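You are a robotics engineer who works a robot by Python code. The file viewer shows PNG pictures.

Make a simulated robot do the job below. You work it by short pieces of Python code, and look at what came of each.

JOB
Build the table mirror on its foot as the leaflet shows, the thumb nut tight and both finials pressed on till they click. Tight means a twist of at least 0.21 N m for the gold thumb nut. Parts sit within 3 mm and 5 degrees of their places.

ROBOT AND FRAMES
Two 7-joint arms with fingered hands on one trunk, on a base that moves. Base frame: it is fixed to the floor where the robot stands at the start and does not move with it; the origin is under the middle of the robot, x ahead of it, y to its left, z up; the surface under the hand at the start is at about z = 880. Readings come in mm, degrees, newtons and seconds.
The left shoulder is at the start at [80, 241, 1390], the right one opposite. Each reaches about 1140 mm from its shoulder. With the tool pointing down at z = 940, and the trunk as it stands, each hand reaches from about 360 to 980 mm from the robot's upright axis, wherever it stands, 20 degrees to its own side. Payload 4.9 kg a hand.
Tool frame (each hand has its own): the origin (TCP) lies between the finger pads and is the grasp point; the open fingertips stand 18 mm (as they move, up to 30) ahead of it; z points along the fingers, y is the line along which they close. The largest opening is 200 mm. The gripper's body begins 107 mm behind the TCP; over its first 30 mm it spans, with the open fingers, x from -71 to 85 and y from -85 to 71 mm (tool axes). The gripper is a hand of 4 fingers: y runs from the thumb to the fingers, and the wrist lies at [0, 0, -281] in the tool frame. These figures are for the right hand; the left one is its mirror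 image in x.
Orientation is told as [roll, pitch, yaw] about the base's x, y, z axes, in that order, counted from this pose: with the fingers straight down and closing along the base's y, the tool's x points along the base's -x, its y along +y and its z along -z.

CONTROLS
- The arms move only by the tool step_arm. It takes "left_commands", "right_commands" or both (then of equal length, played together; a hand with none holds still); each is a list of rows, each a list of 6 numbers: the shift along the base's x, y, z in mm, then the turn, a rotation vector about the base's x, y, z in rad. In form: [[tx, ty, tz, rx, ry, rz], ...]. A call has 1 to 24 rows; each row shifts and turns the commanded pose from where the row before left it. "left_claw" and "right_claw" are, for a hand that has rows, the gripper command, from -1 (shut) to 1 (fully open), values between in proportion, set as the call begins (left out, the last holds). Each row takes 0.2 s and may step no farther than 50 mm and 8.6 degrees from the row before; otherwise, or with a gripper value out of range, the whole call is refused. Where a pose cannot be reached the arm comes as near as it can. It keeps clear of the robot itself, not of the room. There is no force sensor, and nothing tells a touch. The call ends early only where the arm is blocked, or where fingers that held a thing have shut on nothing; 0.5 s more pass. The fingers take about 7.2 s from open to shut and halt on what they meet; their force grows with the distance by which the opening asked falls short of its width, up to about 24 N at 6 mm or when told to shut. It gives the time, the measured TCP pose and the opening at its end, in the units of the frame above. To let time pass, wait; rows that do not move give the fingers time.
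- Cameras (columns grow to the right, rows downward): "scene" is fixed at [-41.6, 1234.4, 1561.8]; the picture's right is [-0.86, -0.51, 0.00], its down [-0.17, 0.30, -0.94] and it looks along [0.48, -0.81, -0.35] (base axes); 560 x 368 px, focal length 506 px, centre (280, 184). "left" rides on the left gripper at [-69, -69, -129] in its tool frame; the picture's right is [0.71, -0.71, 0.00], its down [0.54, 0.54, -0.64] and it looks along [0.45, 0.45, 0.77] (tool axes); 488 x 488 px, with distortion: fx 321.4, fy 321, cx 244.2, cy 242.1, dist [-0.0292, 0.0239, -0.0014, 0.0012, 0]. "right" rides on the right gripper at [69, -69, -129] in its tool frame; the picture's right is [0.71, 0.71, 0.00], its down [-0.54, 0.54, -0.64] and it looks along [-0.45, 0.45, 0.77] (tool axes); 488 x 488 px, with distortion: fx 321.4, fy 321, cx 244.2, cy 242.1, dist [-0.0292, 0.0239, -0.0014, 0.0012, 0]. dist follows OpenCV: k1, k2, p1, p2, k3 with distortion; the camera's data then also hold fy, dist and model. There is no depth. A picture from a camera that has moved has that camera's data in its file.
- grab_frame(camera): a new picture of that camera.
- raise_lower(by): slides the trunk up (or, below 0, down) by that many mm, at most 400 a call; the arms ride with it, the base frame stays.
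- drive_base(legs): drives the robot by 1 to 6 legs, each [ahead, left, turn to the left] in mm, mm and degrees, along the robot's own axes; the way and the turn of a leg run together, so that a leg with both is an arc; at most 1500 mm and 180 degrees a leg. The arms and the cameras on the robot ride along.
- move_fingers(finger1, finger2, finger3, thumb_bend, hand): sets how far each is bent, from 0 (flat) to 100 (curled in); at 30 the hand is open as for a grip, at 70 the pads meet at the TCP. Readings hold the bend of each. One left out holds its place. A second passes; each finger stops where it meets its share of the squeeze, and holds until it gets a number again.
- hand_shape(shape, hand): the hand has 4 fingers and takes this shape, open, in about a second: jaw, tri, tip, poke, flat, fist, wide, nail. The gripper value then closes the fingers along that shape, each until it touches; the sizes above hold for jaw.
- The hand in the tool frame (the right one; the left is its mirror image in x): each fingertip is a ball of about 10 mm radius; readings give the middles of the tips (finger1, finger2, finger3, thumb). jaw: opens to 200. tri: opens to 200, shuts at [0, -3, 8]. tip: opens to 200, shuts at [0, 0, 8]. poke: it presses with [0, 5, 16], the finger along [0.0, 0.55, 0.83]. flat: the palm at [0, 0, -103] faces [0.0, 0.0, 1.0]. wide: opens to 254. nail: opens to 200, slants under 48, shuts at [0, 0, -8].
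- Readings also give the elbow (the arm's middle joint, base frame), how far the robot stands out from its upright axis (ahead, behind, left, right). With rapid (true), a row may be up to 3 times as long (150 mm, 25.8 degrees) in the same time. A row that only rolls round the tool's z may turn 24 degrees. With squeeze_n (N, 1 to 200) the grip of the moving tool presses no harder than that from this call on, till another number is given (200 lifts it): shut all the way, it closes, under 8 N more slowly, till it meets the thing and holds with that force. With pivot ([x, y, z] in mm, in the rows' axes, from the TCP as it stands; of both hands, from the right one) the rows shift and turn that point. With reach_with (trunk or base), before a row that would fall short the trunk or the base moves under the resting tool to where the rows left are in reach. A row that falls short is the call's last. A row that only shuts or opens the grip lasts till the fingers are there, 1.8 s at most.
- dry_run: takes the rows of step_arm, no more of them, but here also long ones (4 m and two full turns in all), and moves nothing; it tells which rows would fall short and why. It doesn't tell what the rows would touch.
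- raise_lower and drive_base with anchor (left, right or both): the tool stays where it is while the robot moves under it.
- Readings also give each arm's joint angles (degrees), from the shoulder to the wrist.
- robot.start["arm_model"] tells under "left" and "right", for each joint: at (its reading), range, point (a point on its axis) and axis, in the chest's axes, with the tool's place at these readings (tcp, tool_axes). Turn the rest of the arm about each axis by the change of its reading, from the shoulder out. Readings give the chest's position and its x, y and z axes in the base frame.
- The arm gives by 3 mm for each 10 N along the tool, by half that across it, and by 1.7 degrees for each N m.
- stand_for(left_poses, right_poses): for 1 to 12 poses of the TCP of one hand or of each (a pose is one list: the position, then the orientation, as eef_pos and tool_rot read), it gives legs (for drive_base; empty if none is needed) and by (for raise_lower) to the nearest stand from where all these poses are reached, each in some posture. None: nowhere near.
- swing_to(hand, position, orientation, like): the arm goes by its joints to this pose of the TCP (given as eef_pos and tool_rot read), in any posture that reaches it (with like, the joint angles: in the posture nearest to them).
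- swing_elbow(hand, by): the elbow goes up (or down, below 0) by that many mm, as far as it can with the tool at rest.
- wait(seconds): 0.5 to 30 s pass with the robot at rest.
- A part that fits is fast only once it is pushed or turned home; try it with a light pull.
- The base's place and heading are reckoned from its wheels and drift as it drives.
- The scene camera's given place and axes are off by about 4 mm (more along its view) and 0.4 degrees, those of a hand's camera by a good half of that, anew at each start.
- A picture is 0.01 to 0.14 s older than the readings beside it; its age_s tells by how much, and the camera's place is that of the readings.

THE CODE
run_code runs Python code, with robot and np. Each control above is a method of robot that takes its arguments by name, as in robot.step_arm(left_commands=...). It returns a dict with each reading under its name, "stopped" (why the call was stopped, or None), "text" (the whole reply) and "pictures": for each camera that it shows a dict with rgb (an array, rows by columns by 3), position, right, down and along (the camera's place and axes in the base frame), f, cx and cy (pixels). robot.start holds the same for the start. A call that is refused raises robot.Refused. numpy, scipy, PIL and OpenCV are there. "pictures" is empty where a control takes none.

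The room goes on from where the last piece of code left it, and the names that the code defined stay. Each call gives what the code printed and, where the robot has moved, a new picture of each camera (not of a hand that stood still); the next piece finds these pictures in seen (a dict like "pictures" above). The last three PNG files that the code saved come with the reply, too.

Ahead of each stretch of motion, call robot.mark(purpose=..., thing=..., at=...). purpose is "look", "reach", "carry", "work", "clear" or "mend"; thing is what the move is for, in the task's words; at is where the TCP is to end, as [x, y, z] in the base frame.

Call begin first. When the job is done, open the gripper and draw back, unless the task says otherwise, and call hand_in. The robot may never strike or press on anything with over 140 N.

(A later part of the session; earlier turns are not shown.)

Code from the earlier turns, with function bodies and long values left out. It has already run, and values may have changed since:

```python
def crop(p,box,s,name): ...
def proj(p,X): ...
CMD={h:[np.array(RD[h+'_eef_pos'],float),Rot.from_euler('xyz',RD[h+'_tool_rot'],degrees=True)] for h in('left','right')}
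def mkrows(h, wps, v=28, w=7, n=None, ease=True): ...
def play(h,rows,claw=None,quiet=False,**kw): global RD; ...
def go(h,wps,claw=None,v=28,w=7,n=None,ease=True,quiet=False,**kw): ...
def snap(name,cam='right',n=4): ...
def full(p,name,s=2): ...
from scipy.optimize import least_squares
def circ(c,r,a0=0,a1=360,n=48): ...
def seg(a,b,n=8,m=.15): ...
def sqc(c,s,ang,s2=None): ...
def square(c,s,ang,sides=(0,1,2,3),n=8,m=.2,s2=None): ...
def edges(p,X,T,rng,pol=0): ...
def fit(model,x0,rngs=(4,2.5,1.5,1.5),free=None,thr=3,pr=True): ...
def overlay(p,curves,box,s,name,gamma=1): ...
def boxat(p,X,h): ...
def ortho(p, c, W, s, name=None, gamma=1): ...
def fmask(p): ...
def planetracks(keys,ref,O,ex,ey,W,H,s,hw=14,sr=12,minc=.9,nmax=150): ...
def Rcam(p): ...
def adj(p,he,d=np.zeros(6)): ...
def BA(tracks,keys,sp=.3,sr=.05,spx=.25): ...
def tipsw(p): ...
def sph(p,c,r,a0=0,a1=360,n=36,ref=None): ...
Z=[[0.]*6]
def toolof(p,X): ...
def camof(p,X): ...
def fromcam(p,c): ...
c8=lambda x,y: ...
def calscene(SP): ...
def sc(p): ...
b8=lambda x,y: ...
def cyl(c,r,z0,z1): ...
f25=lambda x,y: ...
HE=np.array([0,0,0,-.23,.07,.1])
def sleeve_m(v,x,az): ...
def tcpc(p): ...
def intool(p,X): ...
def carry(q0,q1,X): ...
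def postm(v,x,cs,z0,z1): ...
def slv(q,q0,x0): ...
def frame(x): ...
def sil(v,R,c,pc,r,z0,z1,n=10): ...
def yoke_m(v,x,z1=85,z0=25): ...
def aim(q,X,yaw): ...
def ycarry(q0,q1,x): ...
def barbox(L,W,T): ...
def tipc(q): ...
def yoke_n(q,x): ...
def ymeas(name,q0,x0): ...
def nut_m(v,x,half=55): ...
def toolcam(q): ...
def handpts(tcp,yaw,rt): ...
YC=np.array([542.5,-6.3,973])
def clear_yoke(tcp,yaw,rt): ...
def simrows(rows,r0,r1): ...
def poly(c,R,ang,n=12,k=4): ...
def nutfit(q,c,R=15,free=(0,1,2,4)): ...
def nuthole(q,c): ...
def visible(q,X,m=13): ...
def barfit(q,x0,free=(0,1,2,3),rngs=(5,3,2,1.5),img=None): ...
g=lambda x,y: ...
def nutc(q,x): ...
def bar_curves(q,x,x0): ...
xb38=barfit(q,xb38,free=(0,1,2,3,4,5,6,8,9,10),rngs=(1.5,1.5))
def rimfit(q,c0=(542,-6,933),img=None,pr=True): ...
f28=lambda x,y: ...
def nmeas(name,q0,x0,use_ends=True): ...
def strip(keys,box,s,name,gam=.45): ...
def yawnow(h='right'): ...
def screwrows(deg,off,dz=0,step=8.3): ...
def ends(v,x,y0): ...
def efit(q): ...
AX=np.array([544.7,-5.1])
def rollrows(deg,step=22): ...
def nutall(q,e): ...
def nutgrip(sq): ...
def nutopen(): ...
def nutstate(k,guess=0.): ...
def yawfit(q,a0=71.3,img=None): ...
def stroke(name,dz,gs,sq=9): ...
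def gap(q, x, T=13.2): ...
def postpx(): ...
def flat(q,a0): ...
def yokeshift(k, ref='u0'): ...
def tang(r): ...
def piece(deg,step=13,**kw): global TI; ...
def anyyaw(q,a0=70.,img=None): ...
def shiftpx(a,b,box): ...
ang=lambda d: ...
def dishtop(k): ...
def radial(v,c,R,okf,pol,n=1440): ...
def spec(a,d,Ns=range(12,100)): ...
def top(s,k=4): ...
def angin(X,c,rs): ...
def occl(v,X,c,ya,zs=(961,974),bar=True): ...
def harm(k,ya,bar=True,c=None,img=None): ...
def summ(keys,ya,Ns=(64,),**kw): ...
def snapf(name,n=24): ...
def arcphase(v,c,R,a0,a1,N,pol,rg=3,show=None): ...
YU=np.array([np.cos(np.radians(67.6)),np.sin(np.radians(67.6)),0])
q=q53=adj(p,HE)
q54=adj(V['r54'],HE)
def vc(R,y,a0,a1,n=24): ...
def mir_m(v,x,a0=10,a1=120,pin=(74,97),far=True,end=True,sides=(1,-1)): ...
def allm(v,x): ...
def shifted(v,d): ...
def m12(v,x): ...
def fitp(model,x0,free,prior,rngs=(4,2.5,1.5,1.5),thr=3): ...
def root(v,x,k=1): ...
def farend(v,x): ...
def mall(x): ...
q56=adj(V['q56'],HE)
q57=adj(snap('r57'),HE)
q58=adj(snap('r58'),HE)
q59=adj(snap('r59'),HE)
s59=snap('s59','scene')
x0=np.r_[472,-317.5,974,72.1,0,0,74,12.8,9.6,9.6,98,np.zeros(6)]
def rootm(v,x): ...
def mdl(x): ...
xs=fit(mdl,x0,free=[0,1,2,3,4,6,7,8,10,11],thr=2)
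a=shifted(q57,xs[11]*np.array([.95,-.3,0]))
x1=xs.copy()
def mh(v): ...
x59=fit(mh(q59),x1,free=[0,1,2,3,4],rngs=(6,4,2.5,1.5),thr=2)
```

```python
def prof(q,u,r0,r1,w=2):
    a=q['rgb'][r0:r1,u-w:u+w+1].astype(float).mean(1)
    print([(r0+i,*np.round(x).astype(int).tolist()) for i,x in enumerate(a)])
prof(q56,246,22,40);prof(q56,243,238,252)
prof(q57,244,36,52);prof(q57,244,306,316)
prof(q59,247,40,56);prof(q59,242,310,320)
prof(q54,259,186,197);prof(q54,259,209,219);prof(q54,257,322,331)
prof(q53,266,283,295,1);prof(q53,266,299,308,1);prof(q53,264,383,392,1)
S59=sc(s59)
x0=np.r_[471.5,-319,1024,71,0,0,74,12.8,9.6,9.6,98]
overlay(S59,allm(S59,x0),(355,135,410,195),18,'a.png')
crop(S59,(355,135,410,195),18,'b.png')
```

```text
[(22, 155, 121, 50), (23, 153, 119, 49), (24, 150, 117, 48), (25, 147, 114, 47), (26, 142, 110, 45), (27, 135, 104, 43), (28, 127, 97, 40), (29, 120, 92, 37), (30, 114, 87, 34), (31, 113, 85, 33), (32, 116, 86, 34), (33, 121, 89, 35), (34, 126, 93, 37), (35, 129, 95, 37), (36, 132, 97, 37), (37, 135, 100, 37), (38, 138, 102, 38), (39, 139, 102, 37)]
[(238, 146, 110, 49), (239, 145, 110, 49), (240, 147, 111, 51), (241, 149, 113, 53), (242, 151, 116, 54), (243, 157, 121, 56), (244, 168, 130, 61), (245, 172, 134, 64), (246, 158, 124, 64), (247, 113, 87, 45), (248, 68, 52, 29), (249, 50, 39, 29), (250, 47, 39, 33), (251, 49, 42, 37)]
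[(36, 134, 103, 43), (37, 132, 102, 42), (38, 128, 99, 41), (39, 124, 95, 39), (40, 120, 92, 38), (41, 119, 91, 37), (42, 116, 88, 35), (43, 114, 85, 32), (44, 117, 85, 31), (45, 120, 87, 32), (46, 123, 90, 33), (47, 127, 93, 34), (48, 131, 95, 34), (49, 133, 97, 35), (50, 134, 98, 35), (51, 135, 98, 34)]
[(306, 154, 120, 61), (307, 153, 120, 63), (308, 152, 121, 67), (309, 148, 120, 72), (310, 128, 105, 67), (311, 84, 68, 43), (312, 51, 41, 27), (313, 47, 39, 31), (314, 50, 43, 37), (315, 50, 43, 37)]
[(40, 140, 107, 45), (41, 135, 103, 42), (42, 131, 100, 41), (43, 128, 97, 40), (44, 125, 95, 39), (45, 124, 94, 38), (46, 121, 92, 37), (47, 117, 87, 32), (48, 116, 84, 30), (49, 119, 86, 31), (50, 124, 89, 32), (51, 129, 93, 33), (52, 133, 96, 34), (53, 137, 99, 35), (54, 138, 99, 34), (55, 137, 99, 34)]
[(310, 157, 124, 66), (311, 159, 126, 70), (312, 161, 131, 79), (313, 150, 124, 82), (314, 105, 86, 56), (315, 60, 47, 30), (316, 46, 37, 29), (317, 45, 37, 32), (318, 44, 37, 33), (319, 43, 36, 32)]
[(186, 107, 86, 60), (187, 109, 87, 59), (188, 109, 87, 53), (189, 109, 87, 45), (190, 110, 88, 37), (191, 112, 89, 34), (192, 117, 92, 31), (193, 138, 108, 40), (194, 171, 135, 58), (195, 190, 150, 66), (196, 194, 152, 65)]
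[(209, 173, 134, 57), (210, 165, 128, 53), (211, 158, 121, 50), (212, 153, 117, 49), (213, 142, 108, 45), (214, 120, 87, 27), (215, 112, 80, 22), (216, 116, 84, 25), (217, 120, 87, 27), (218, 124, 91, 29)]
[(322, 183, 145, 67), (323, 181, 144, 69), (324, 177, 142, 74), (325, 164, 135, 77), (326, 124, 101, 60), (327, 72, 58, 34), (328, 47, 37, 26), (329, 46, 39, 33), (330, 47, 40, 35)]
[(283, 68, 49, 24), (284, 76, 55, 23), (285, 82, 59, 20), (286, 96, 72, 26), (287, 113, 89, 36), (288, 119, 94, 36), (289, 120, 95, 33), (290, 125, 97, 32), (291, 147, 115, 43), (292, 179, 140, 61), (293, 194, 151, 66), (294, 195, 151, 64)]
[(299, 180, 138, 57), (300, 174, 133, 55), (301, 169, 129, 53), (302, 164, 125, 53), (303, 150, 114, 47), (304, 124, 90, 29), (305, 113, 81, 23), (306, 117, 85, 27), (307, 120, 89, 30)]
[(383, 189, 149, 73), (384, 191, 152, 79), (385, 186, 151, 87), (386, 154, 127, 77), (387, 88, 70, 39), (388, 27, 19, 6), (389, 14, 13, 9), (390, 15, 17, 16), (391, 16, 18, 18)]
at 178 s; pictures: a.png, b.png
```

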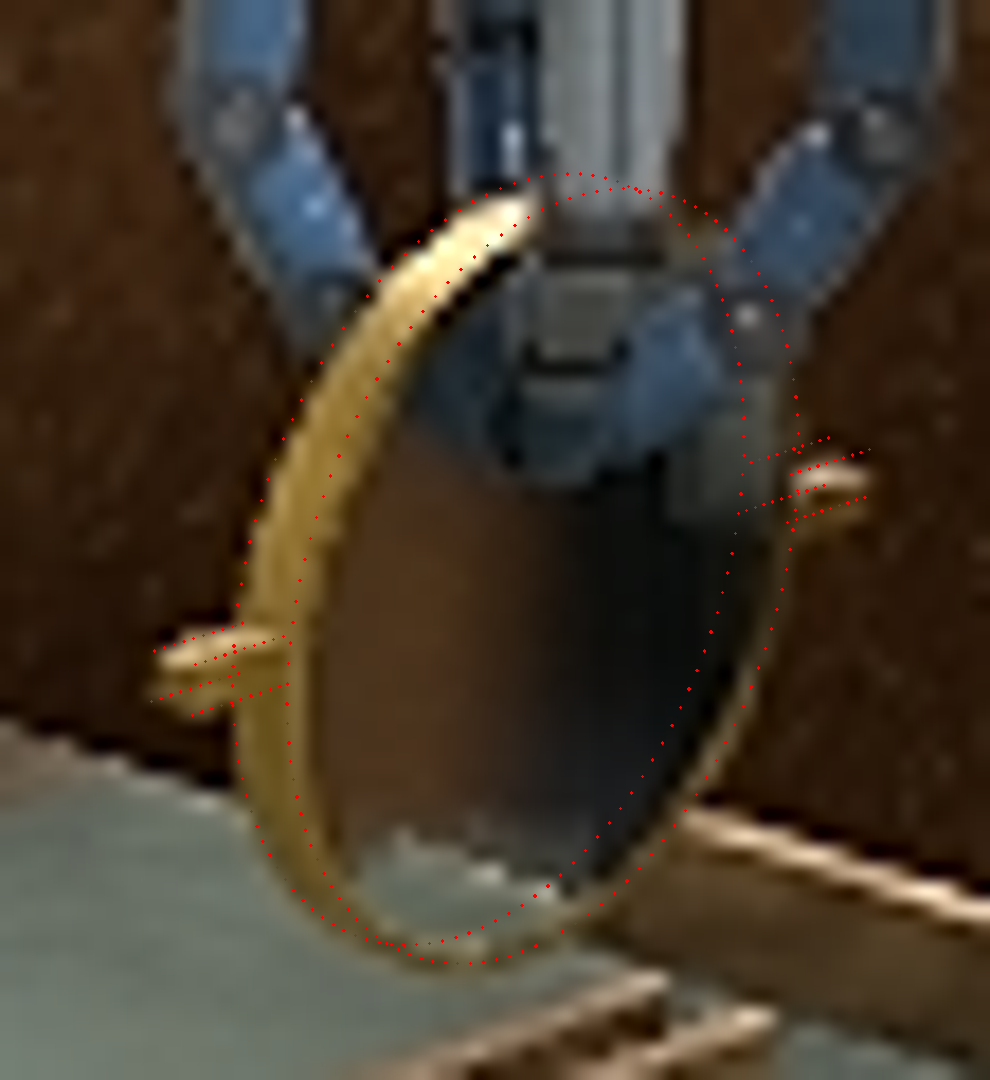

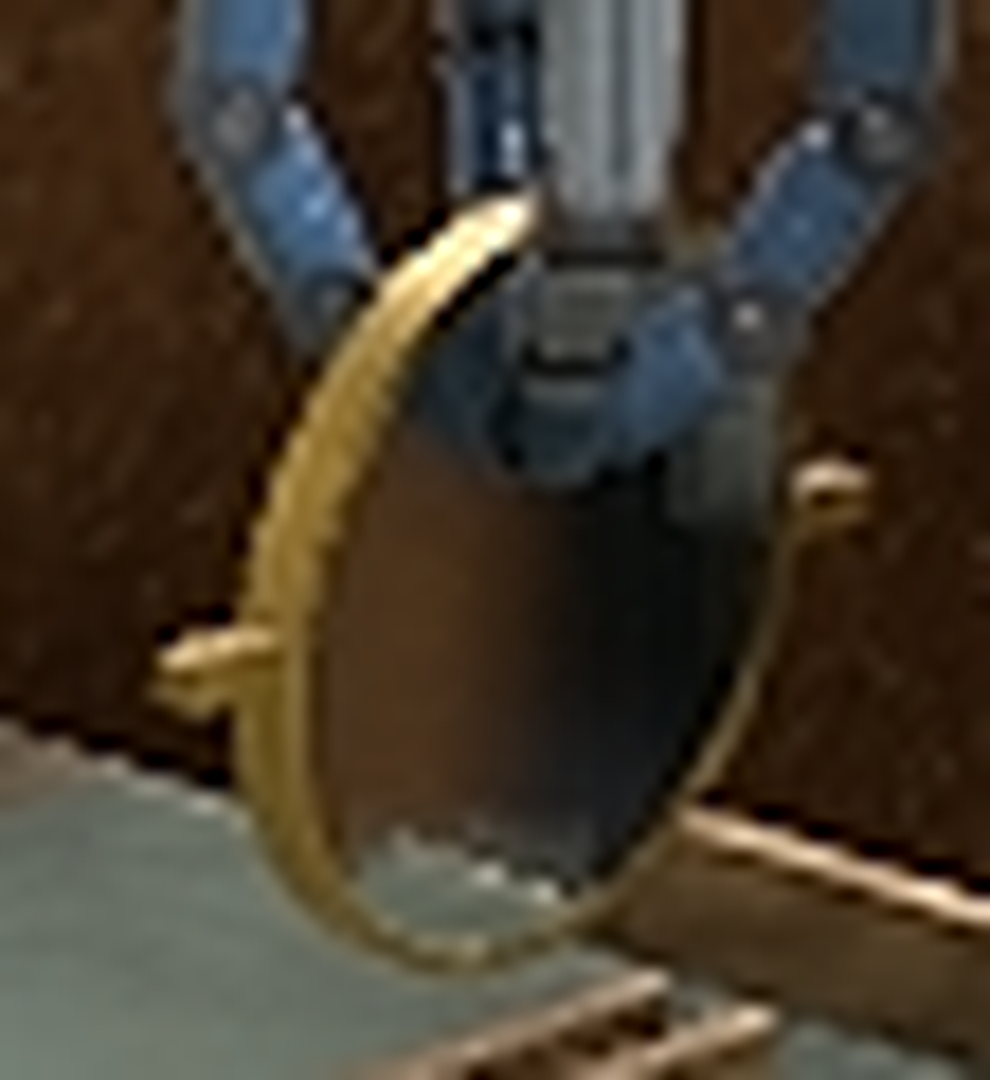

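```python
def mrows(q,c,yaw,R,Lp,ph=9.6,pit=0):
    F,Rm,c=frame([*c,yaw,0,pit]);o=Rm.T@(q['position']-c)
    a=np.arctan2(o[2],o[0])+np.arccos(R/np.hypot(o[0],o[2]))
    P={'root':[np.sqrt(R*R-ph*ph/4),0,ph/2],'far':[R*np.cos(a),0,R*np.sin(a)],'et':[Lp,0,ph/2],'eb':[Lp,0,-ph/2],'fe':[-Lp,0,ph/2]}
    return {k:proj(q,(np.array([p])@Rm.T+c))[0,1] for k,p in P.items()}
obs=[(q56,dict(root=30.7,fe=247.1,far=243.3)),(q57,dict(root=42.7,far=310.7)),(q54,dict(eb=188.5,et=193.5,root=213.5,far=326.3)),(q53,dict(eb=286.3,et=291.4,root=303.5,far=386.7))]
mu=np.array([np.cos(np.radians(72.2)),np.sin(np.radians(72.2)),0]);c0=np.array([472,-317.5,0.])
def res(y):
    r=[]
    for i,(q,o) in enumerate(obs):
        m=mrows(shifted(q,y[5+2*i]*mu+[0,0,y[6+2*i]]),c0+y[0]*mu+[0,0,y[1]],72.2,y[2],y[3],pit=y[4])
        r+=[(m[k]-v)/.4 for k,v in o.items()]
    return np.r_[r,y[5:]/1.0,y[4]/1]
s_=least_squares(res,np.r_[0,974,74,98,0,np.zeros(8)]);print(s_.x,np.round(s_.fun,1),np.sqrt(np.diag(np.linalg.inv(s_.jac.T@s_.jac))))
for R in(72,73,74,75,76):
    t=tcpc(q59)
    s2=least_squares(lambda y:[mrows(q59,t+y[0]*mu+[0,0,y[1]],71,R,98)[k]-v for k,v in dict(root=46.8,far=313.9).items()],[0,-40]);print(R,s2.x)
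```

```text
[ -2.1 969.3  75.5  99.8   0.2   0.1   0.   -0.1   0.2  -0.1   0.1   0.2
  -0.4] [-0.   0.   0.  -0.   0.   0.1 -0.   0.   0.  -0.5  0.5  0.1 -0.2  0.1
  0.  -0.1  0.2 -0.1  0.1  0.2 -0.4  0.2] [1.1 1.3 0.5 0.8 0.5 0.7 0.7 0.7 0.6 0.7 0.7 0.9 0.7]
72 [  2.5 -33.9]
73 [  1.1 -36.2]
74 [ -0.2 -38.5]
75 [ -1.6 -40.8]
76 [ -3.  -43.1]
at 178 s; pictures: none, as the robot has not moved
```

```python
YN=np.array([YU[1],-YU[0],0]);print(YU,YN,YC,AX)
rows=mkrows('right',[([481,-298,1097],-153.3),([495,-255,1126],-154.3),([520,-175,1142],-156.2),([569.6,-15.4,1140],-156.2)],v=24)
print(simrows(rows,17,17))
d=robot.dry_run(right_commands=rows);print(d['text'][:300])
play('right',rows)
q60=adj(snap('r60'),HE);full(q60,'a.png',2.5);s60=snap('s60','scene');crop(s60,(270,110,400,250),8,'b.png')
```

```text
[0.4 0.9 0. ] [ 0.9 -0.4  0. ] [542.5  -6.3 973. ] [544.7  -5.1]
[(139, 557), (144, 545), (147, 529), (133, 508), (119, 488), (101, 466), (84, 444), (71, 422), (58, 401), (45, 379), (37, 358), (36, 337), (35, 316), (41, 295), (54, 275), (65, 260), (68, 254)]
every row is in reach
right fingertips at the last pose, as now bent (base frame): [[584.0, -12.0, 1134.0], [576.0, -32.0, 1134.0], [552.0, -21.0, 1134.0], [560.0, 0.0, 1134.0]]
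t 183.0 stop None pos [566.1, -14.7, 1140.1] rot [-0.2, -0.2, -156.1] cmd [ 569.6  -15.4 1140. ] [   0.     0.  -156.2] w 22.5
   tips [[17.7, 3.3, 6.5], [2.3, 17.8, 5.3], [-16.1, -3.8, 5.3], [-1.0, -17.6, 6.3]] bend [68.0, 68.0, 69.0, 66.0] q [29.4, 90.5, -85.3, 115.2, 92.3, -93.8, 152.0] elb [489.6, -426.9, 1394.7]
at 183 s; pictures: scene, right, a.png, b.png
```

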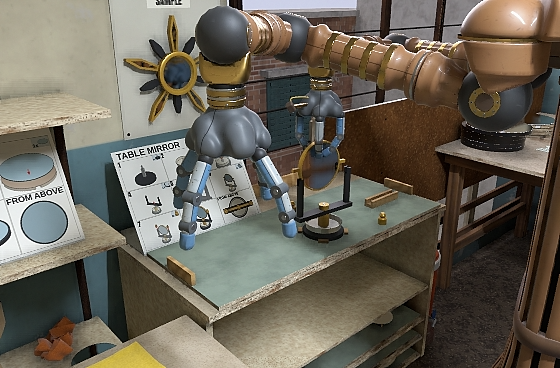

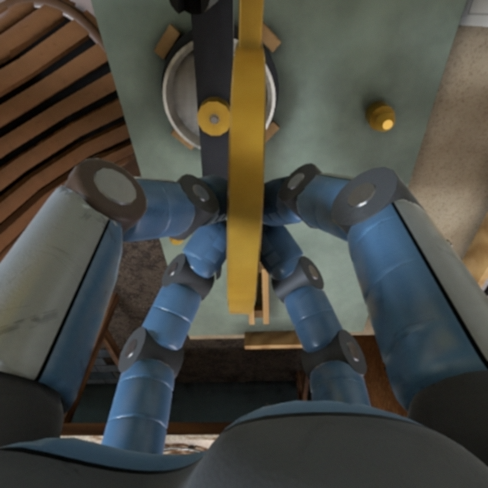

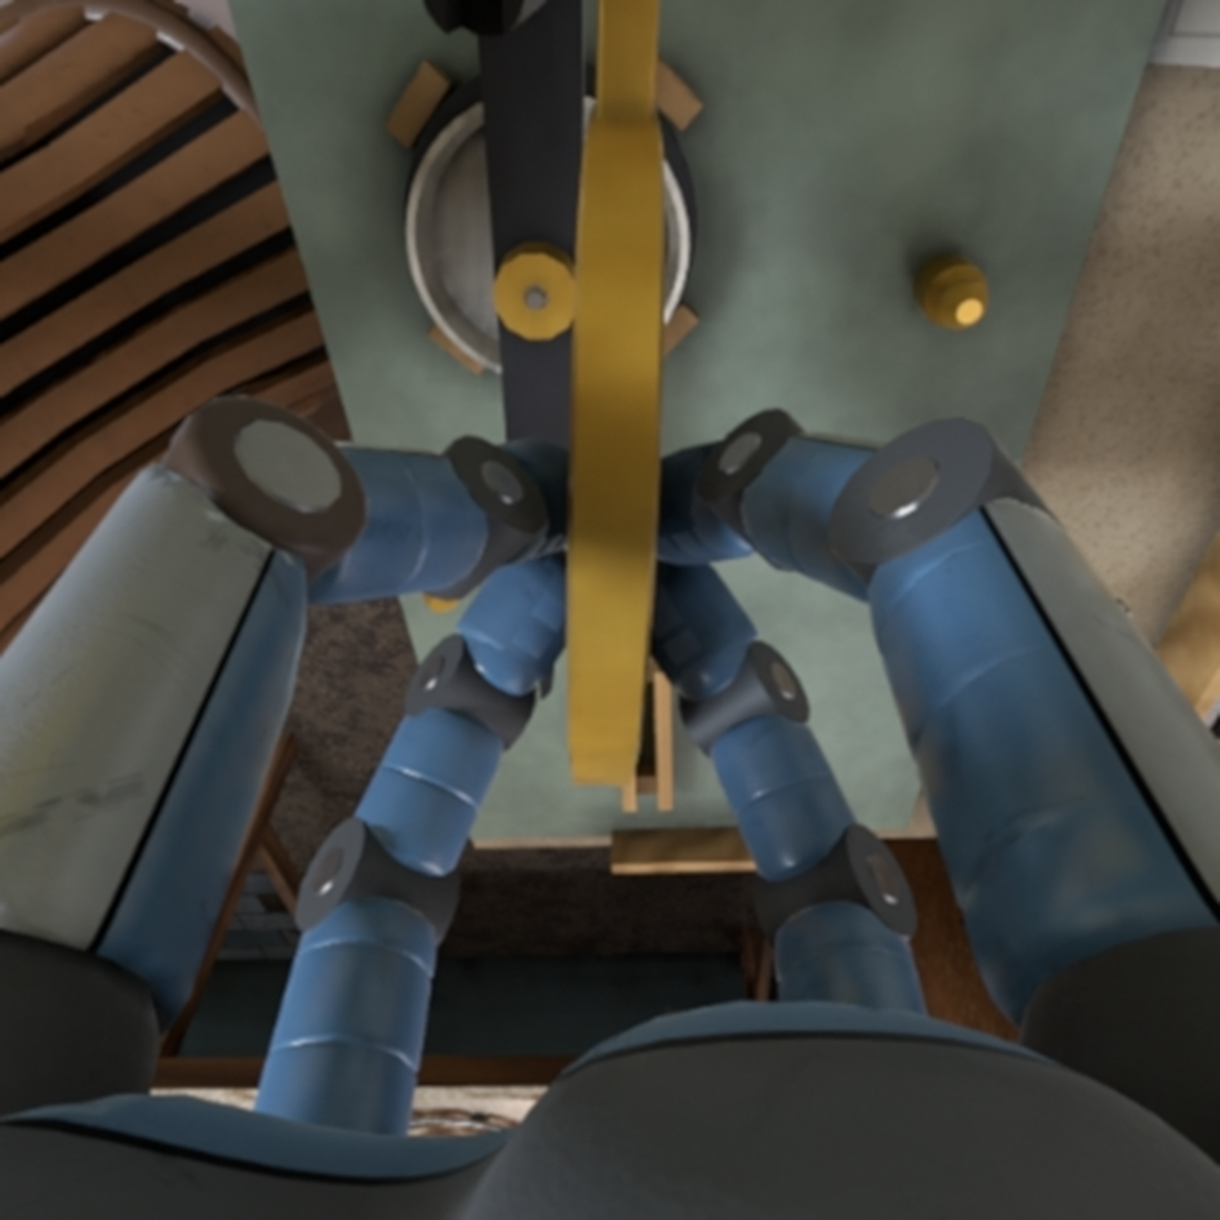

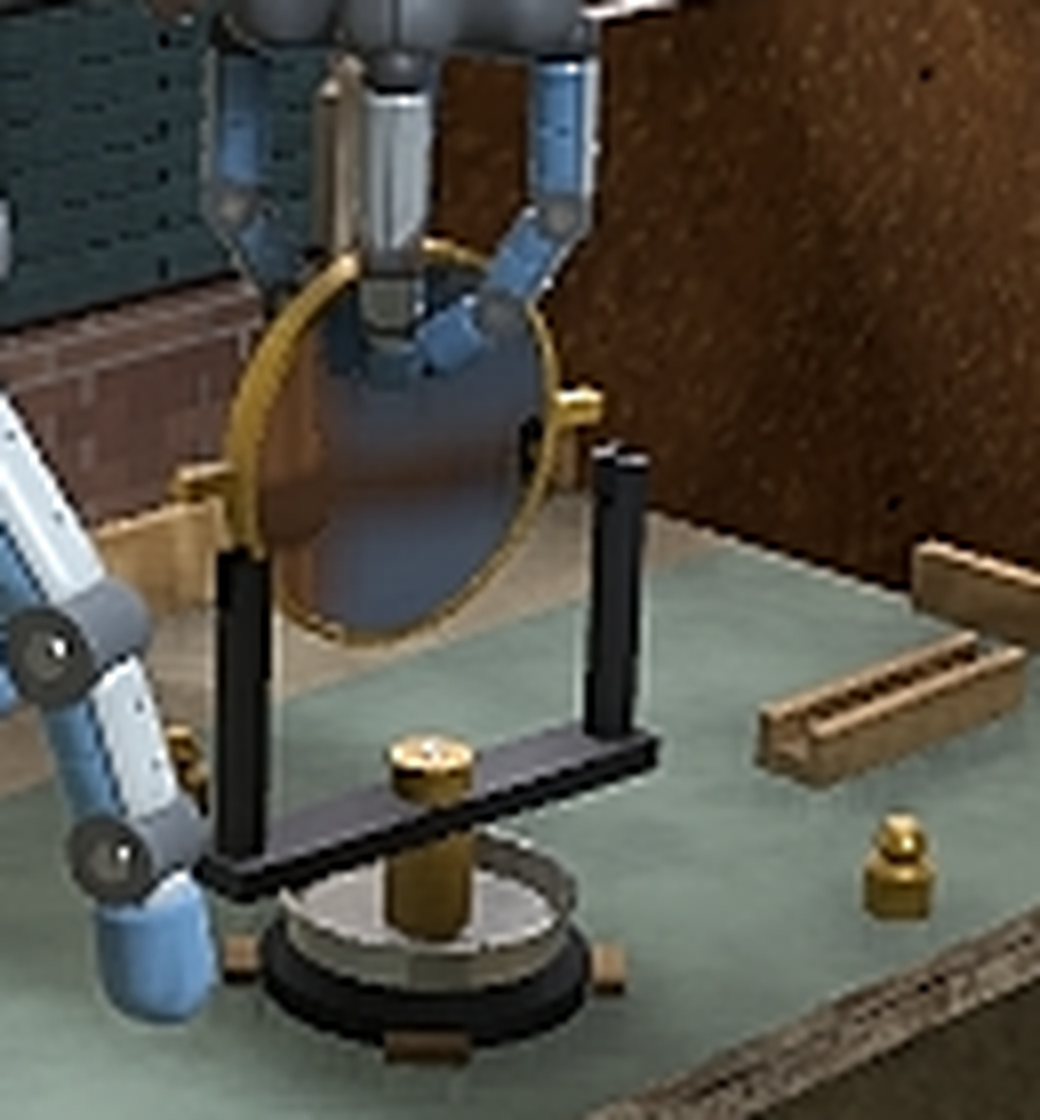

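```python
def gold_edges(q,rows,u0=215,u1=280):
    a=q['rgb'].astype(float);g=a[...,0]*.5+a[...,1]*.5-a[...,2];out=[]
    for v in rows:
        p=g[v-1:v+2,u0:u1].mean(0);c=int(np.interp(v,[0,314],[251,242]))-u0;top=np.median(p[c-4:c+5])
        e=[]
        for s in(-1,1):
            i=c
            while 3<i<len(p)-4 and p[i]>top*.55: i+=s
            bg=p[i+3*s];th=(np.median(p[[i-4*s,i-5*s,i-6*s]])+bg)/2
            i=c
            while 3<i<len(p)-4 and p[i]>th: i+=s
            e.append(u0+i-s*(th-p[i])/(p[i-s]-p[i]+1e-9))
        out.append((v,*e))
    return np.array(out)
E=gold_edges(q60,range(2,313,6));print([(int(v),round((a+b)/2,1),round(b-a,1)) for v,a,b in E.tolist()])
overlay(q60,[],(150,0,300,150),8,'a.png',gamma=.55);overlay(q60,[],(190,230,290,330),10,'b.png',gamma=.7)
prof(q60,250,40,56);prof(q60,240,310,320)
```

```text
[(2, 250.9, 24.5), (8, 250.7, 24.3), (14, 250.5, 24.0), (20, 250.4, 23.9), (26, 250.8, 25.1), (32, 254.9, 33.8), (38, 257.6, 39.3), (44, 248.8, 23.6), (50, 248.9, 28.6), (56, 248.9, 30.6), (62, 248.5, 31.9), (68, 248.2, 32.2), (74, 248.0, 32.8), (80, 248.0, 33.1), (86, 247.6, 33.8), (92, 247.5, 34.1), (98, 247.4, 34.4), (104, 247.8, 33.3), (110, 248.6, 31.4), (116, 241.2, 46.3), (122, 241.0, 46.2), (128, 256.0, 15.1), (134, 246.2, 34.0), (140, 246.4, 34.9), (146, 246.2, 34.7), (152, 246.2, 34.6), (158, 246.0, 34.7), (164, 245.8, 34.9), (170, 245.7, 34.8), (176, 245.7, 34.7), (182, 245.7, 35.1), (188, 245.9, 35.3), (194, 245.7, 34.8), (200, 245.5, 34.9), (206, 245.3, 34.7), (212, 244.7, 34.8), (218, 244.4, 34.7), (224, 244.0, 35.2), (230, 243.7, 34.2), (236, 243.7, 33.8), (242, 243.4, 33.3), (248, 243.1, 32.9), (254, 242.7, 32.1), (260, 242.6, 31.7), (266, 242.0, 30.2), (272, 241.8, 29.4), (278, 241.7, 29.6), (284, 241.3, 28.9), (290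, 241.3, 28.6), (296, 241.0, 27.8), (302, 240.9, 26.5), (308, 240.9, 25.0)]
[(40, 103, 79, 30), (41, 99, 76, 28), (42, 97, 74, 28), (43, 95, 72, 27), (44, 94, 72, 27), (45, 92, 71, 26), (46, 92, 70, 26), (47, 93, 69, 25), (48, 93, 68, 24), (49, 96, 70, 23), (50, 99, 72, 23), (51, 102, 74, 24), (52, 106, 77, 25), (53, 109, 79, 26), (54, 112, 82, 27), (55, 114, 83, 27)]
[(310, 168, 135, 68), (311, 164, 131, 69), (312, 158, 129, 76), (313, 148, 129, 89), (314, 134, 128, 102), (315, 124, 127, 111), (316, 121, 129, 116), (317, 121, 130, 118), (318, 121, 129, 117), (319, 119, 127, 115)]
at 183 s; pictures: a.png, b.png
```

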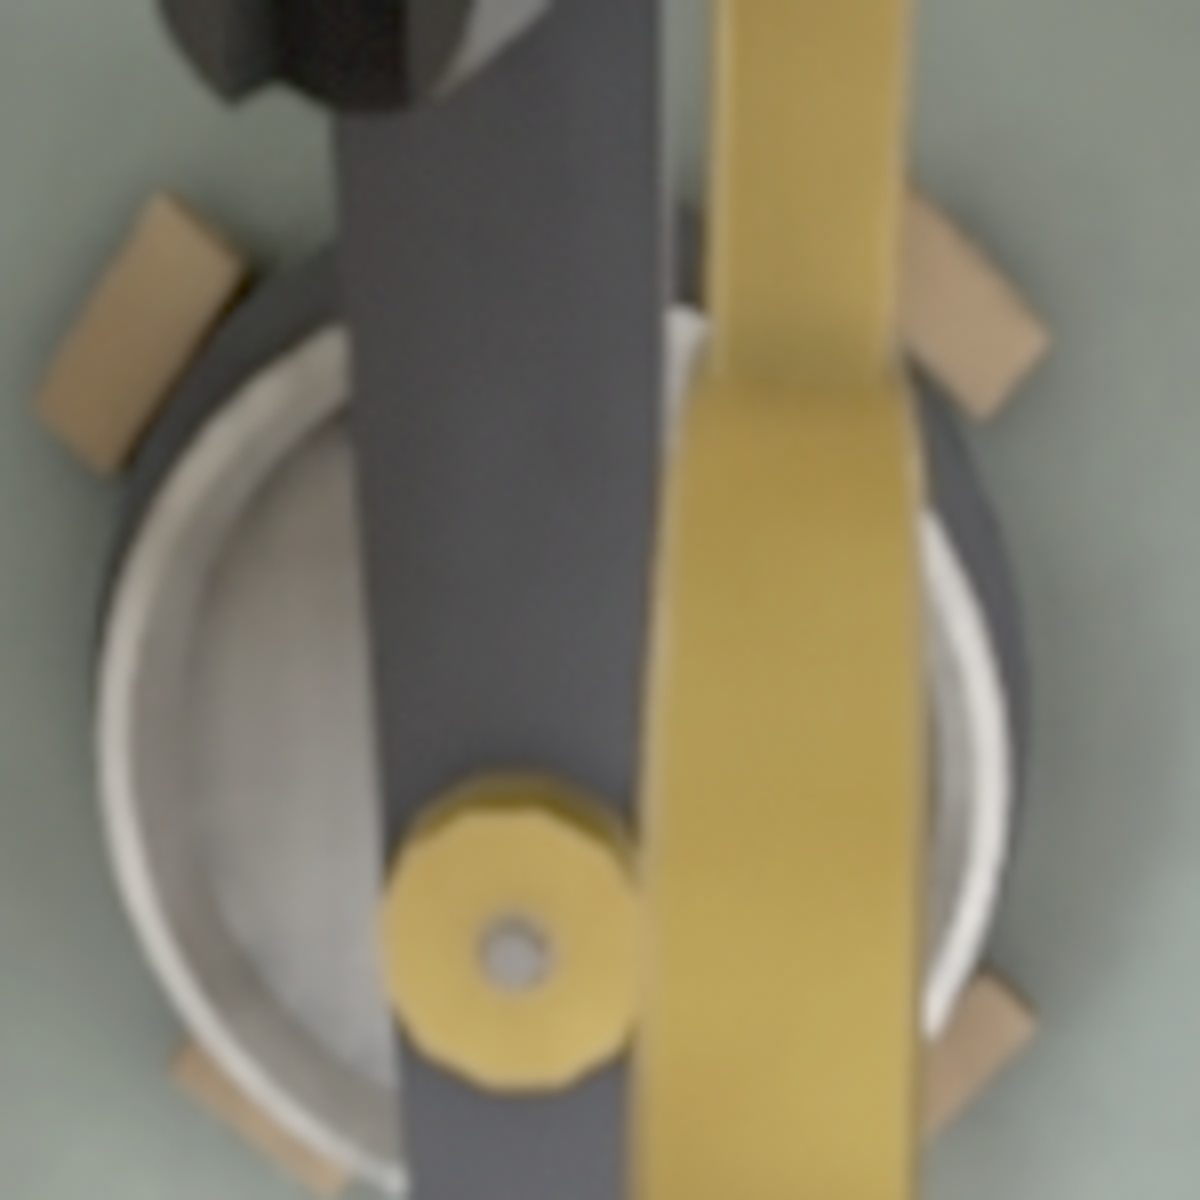

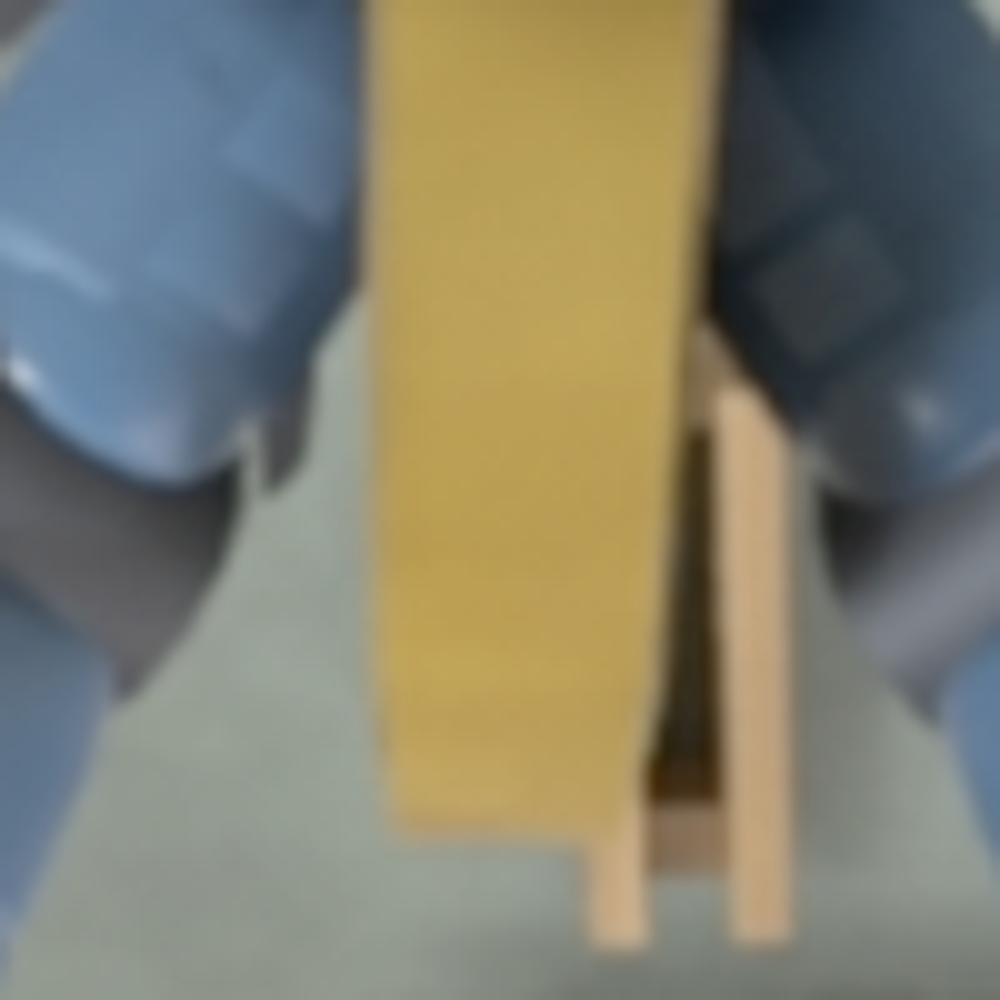

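```python
def lum(q):
    w=dict(q);a=q['rgb'].astype(float)@[.299,.587,.114];w['rgb']=np.repeat(a[...,None],3,2);return w
def keeprows(q,XT,bad):
    v=proj(q,XT[0])[:,1];ok=(v>1)
    for a,b in bad: ok&=~((v>a)&(v<b))
    return XT[0][ok],XT[1][ok]
def mirfit(q,x0,badL=(),badR=(),free=(0,3,4,7,8),img=None,pol=0):
    def m(x):
        F,Rm,c=frame(x);R,t,pw,ph,Lp=x[6:11];L=[]
        for s,bad in((1,badL),(-1,badR)):
            for l in(vc(R,s*t/2,14,116,70),seg([77,s*pw/2,ph/2],[90,s*pw/2,ph/2],14,0)):
                k=keeprows(q,F(l),bad)
                if len(k[0])>1: L.append((q,k))
        return L
    x=fit(m,x0,free=free,thr=4,rngs=(4,3,2,1.5))
    if img: overlay(q,[a[1] for a in m(x)],(190,0,300,330),3.6,img)
    return x
def mir0(q,root=47,far=313.6,R=74,yaw=67):
    t=tcpc(q);u=np.array([np.cos(np.radians(yaw)),np.sin(np.radians(yaw)),0])
    y=least_squares(lambda y:[mrows(q,t+y[0]*u+[0,0,y[1]],yaw,R,98)[k]-v for k,v in dict(root=root,far=far).items()],[0,-40]).x
    return np.r_[t+y[0]*u+[0,0,y[1]],yaw,0,0,R,12.8,9.6,9.6,98]
m60=mirfit(q60,mir0(q60)+np.r_[1,np.zeros(10)],badL=[(104,132)],badR=[(20,45),(120,145),(258,320)],img='a.png')
m60l=mirfit(lum(q60),m60,badL=[(104,132)],badR=[(20,45),(120,145),(258,272),(300,320)])
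PH=113.5
def prongs(x,s,zz=PH,r=9.8,sw=5.25):
    F,Rm,c=frame(x);a=np.degrees(np.arcsin(sw/r));e=np.sqrt(r*r-sw*sw)
    return [F(circ([s*91.2,0,zz],r,a,180-a,14)),F(circ([s*91.2,0,zz],r,180+a,360-a,14))]+[F(seg([s*91.2-e,k*sw,zz],[s*91.2+e,k*sw,zz],10,0)) for k in(1,-1)]
print(xb38)
def baredges(q,x,rl=(20,170),rr=(0,45)):
    F,Rm,c=frame(x);L=[]
    for s,rg in((1,rl),(-1,rr)):
        k=keeprows(q,F(seg([-90,s*x[6],0],[90,s*x[6],0],90,0)),[(-999,rg[0]),(rg[1],999),(98,140)])
        if len(k[0])>1:L.append((q,k))
    return L
y0=np.r_[541.5,-5.3,972.5,67.6,0,0,16]
overlay(q60,prongs(y0,1)+prongs(y0,1,PH-19)+[a[1] for a in baredges(q60,y0)]+[circ([*y0[:2],987],15.5),circ([*y0[:2],990],4),circ([*y0[:2],933],56.45,n=120)],(150,0,300,180),6.5,'b.png',gamma=.55);overlay(q60,prongs(y0,-1),(190,250,240,300),18,'c.png',gamma=.7)
```

```text
Traceback (most recent call last):
  File "code97", line 22, in <module>
    m60=mirfit(q60,mir0(q60)+np.r_[1,np.zeros(10)],badL=[(104,132)],badR=[(20,45),(120,145),(258,320)],img='a.png')
  File "code97", line 15, in mirfit
    x=fit(m,x0,free=free,thr=4,rngs=(4,3,2,1.5))
  File "code7", line 34, in fit
    s=least_squares(res,x[free],loss='soft_l1',f_scale=.3);x[free]=s.x
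  File "code7", line 33, in res
    return np.concatenate([(((proj(m[0],m[1][0])-e[0])*e[1]).sum(1))[e[2]>thr] for m,e in zip(model(xx),E)])
                              ~~~~~~~~~~~~~~~~~~^~~~~
ValueError: operands could not be broadcast together with shapes (11,2) (13,2)
at 183 s; pictures: none, as the robot has not moved
```

```python
def rowmask(q,X,bad):
    v=proj(q,X)[:,1];ok=(v>1)
    for a,b in bad: ok&=~((v>a)&(v<b))
    return ok
def mfit(q,curves,x0,bads,free,img=None,box=(190,0,300,330),s=3.6,gamma=1,rngs=(4,3,2,1.5),thr=4,pr=True):
    ms=[rowmask(q,c[0],b) for c,b in zip(curves(x0),bads)]
    m=lambda x:[(q,(c[0][k],c[1][k])) for c,k in zip(curves(x),ms) if k.sum()>1]
    x=fit(m,x0,free=free,thr=thr,rngs=rngs,pr=pr)
    if img: overlay(q,[a[1] for a in m(x)],box,s,img,gamma)
    return x
def mcur(x):
    F,Rm,c=frame(x);R,t,pw,ph,Lp=x[6:11]
    return [F(l) for s in(1,-1) for l in(vc(R,s*t/2,14,116,70),seg([77,s*pw/2,ph/2],[92,s*pw/2,ph/2],16,0))]
def mirfit(q,x0,badL=(),badR=(),free=(0,3,4,7,8),img=None): return mfit(q,mcur,x0,[badL,badL,badR,badR],free,img)
m60=mirfit(q60,mir0(q60)+np.r_[1,np.zeros(10)],badL=[(104,132)],badR=[(20,45),(120,145),(258,320)],img='a.png')
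m60l=mirfit(lum(q60),m60,badL=[(104,132)],badR=[(20,45),(120,145),(258,272),(300,320)])
PH=113.5
def prongs(x,s,zz=PH,r=9.8,sw=5.25):
    F,Rm,c=frame(x);a=np.degrees(np.arcsin(sw/r));e=np.sqrt(r*r-sw*sw)
    return [F(circ([s*91.2,0,zz],r,a,180-a,14)),F(circ([s*91.2,0,zz],r,180+a,360-a,14))]+[F(seg([s*91.2-e,k*sw,zz],[s*91.2+e,k*sw,zz],10,0)) for k in(1,-1)]
print(xb38)
def bcur(x):
    F,Rm,c=frame(x);return [F(seg([-90,s*x[6],0],[90,s*x[6],0],90,0)) for s in(1,-1)]
y0=np.r_[541.5,-5.3,972.5,67.6,0,0,16]
overlay(q60,prongs(y0,1)+prongs(y0,1,PH-19)+bcur(y0)+[circ([*y0[:2],987],15.5),circ([*y0[:2],990],4),circ([*y0[:2],933],56.45,n=120)],(150,0,300,180),6.5,'b.png',gamma=.55);overlay(q60,prongs(y0,-1),(190,250,240,300),18,'c.png',gamma=.7)
```

```text
fit [566.28, -16.22, 1101.51, 67.56, -0.82, 0.0, 74.0, 13.52, 10.06, 9.6, 98.0] n 114 mad px 0.17
fit [565.51, -16.22, 1101.51, 67.09, -0.42, 0.0, 74.0, 13.51, 10.06, 9.6, 98.0] n 114 mad px 0.25
[542.   -5.8 971.7  71.3   0.2   0.6  31.9  91.2   9.9 206.3  13.4]
at 183 s; pictures: a.png, b.png, c.png
```

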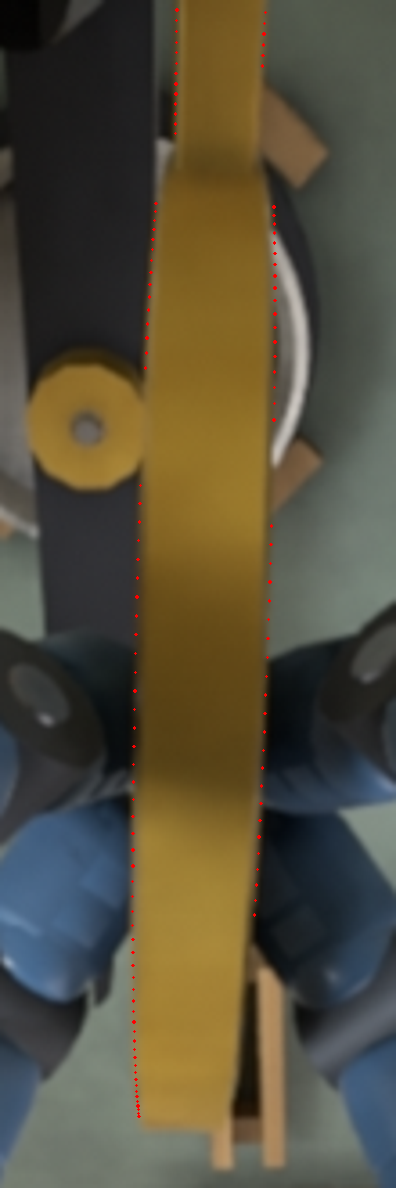

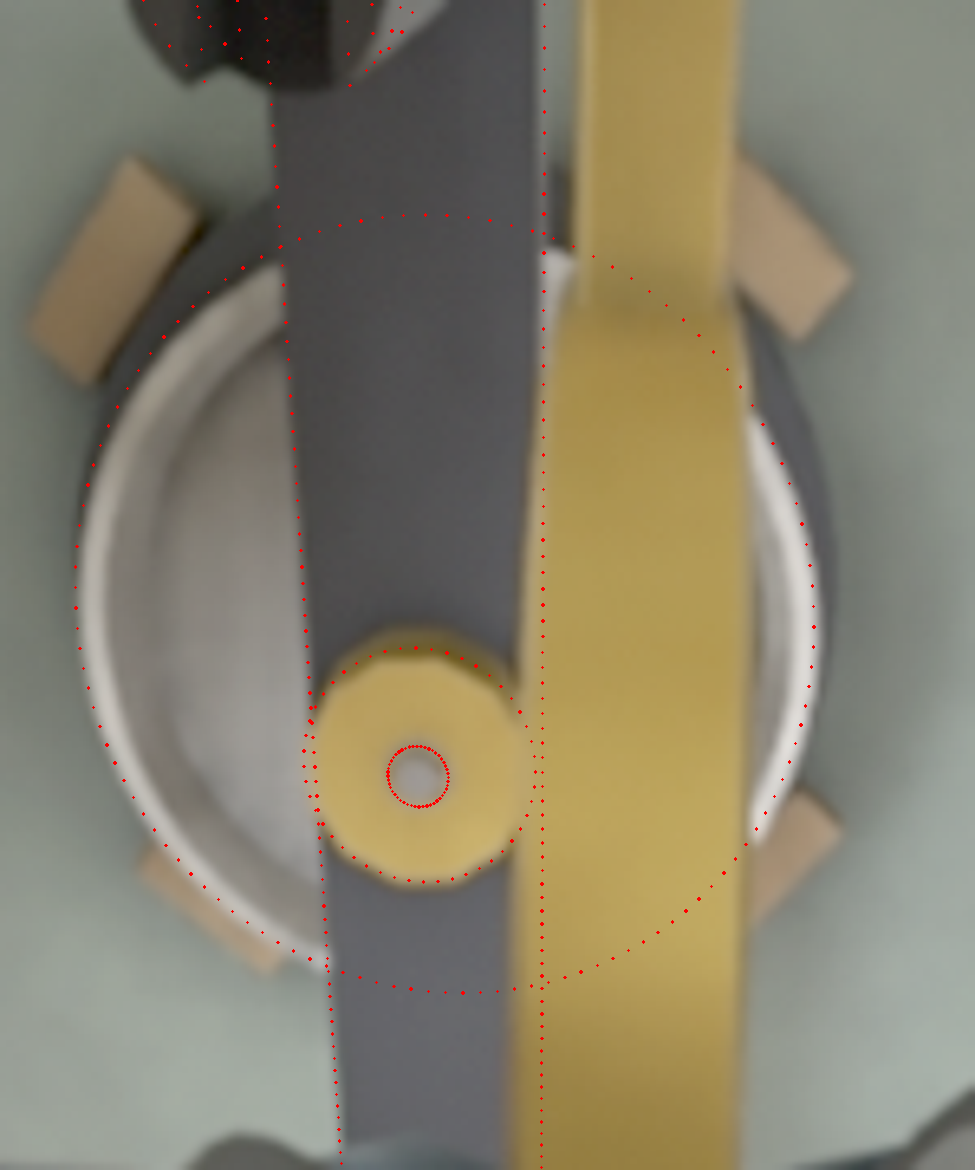

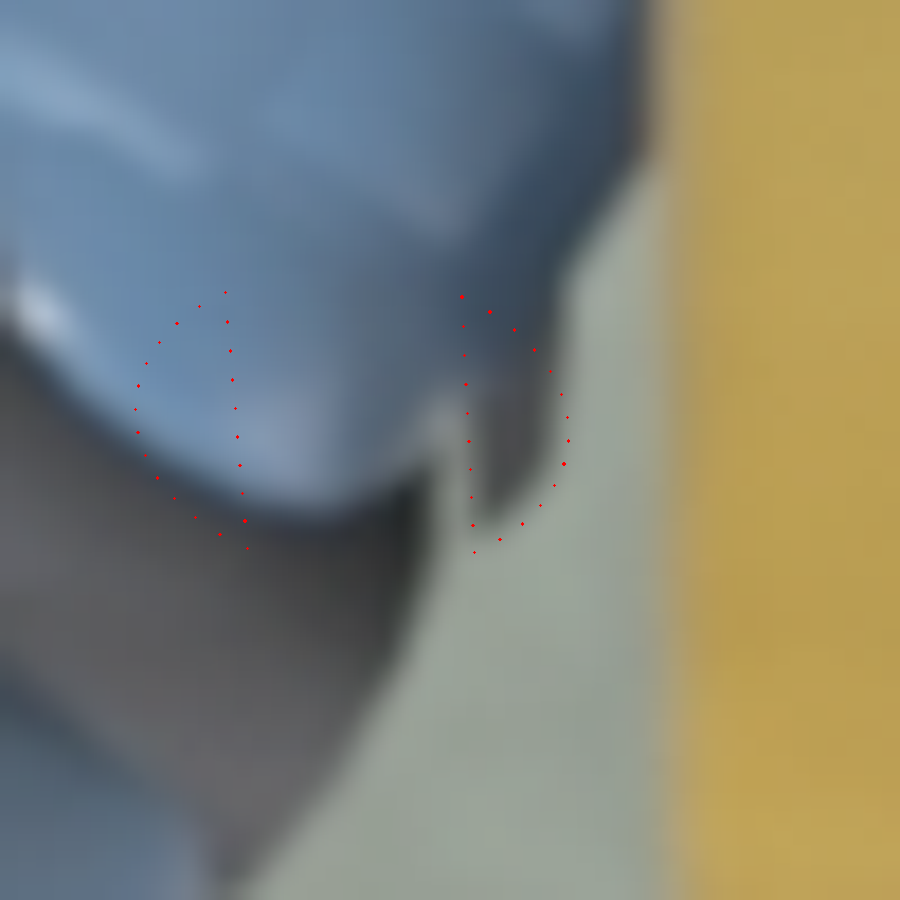

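```python
p=CMD['right'][0]-27.0*YN+0.5*YU+[0,0,-2]
go('right',[(p,-155.8)],v=7)
q61=adj(snap('r61'),HE);full(q61,'a.png',2.5);s61=snap('s61','scene');crop(s61,(285,130,365,230),12,'b.png');overlay(q61,[],(200,0,300,100),11,'c.png',gamma=.55)
```

```text
t 184.7 stop None pos [543.4, -5.3, 1138.3] rot [-0.2, -0.2, -156.1] cmd [ 544.8   -4.6 1138. ] [   0.     0.  -155.8] w 22.5
   tips [[17.7, 3.3, 6.5], [2.3, 17.8, 5.3], [-16.1, -3.8, 5.3], [-1.0, -17.6, 6.3]] bend [68.0, 68.0, 69.0, 66.0] q [28.5, 90.2, -85.2, 118.0, 92.3, -93.9, 155.6] elb [493.7, -419.2, 1391.2]
at 185 s; pictures: scene, right, a.png, b.png, c.png
```

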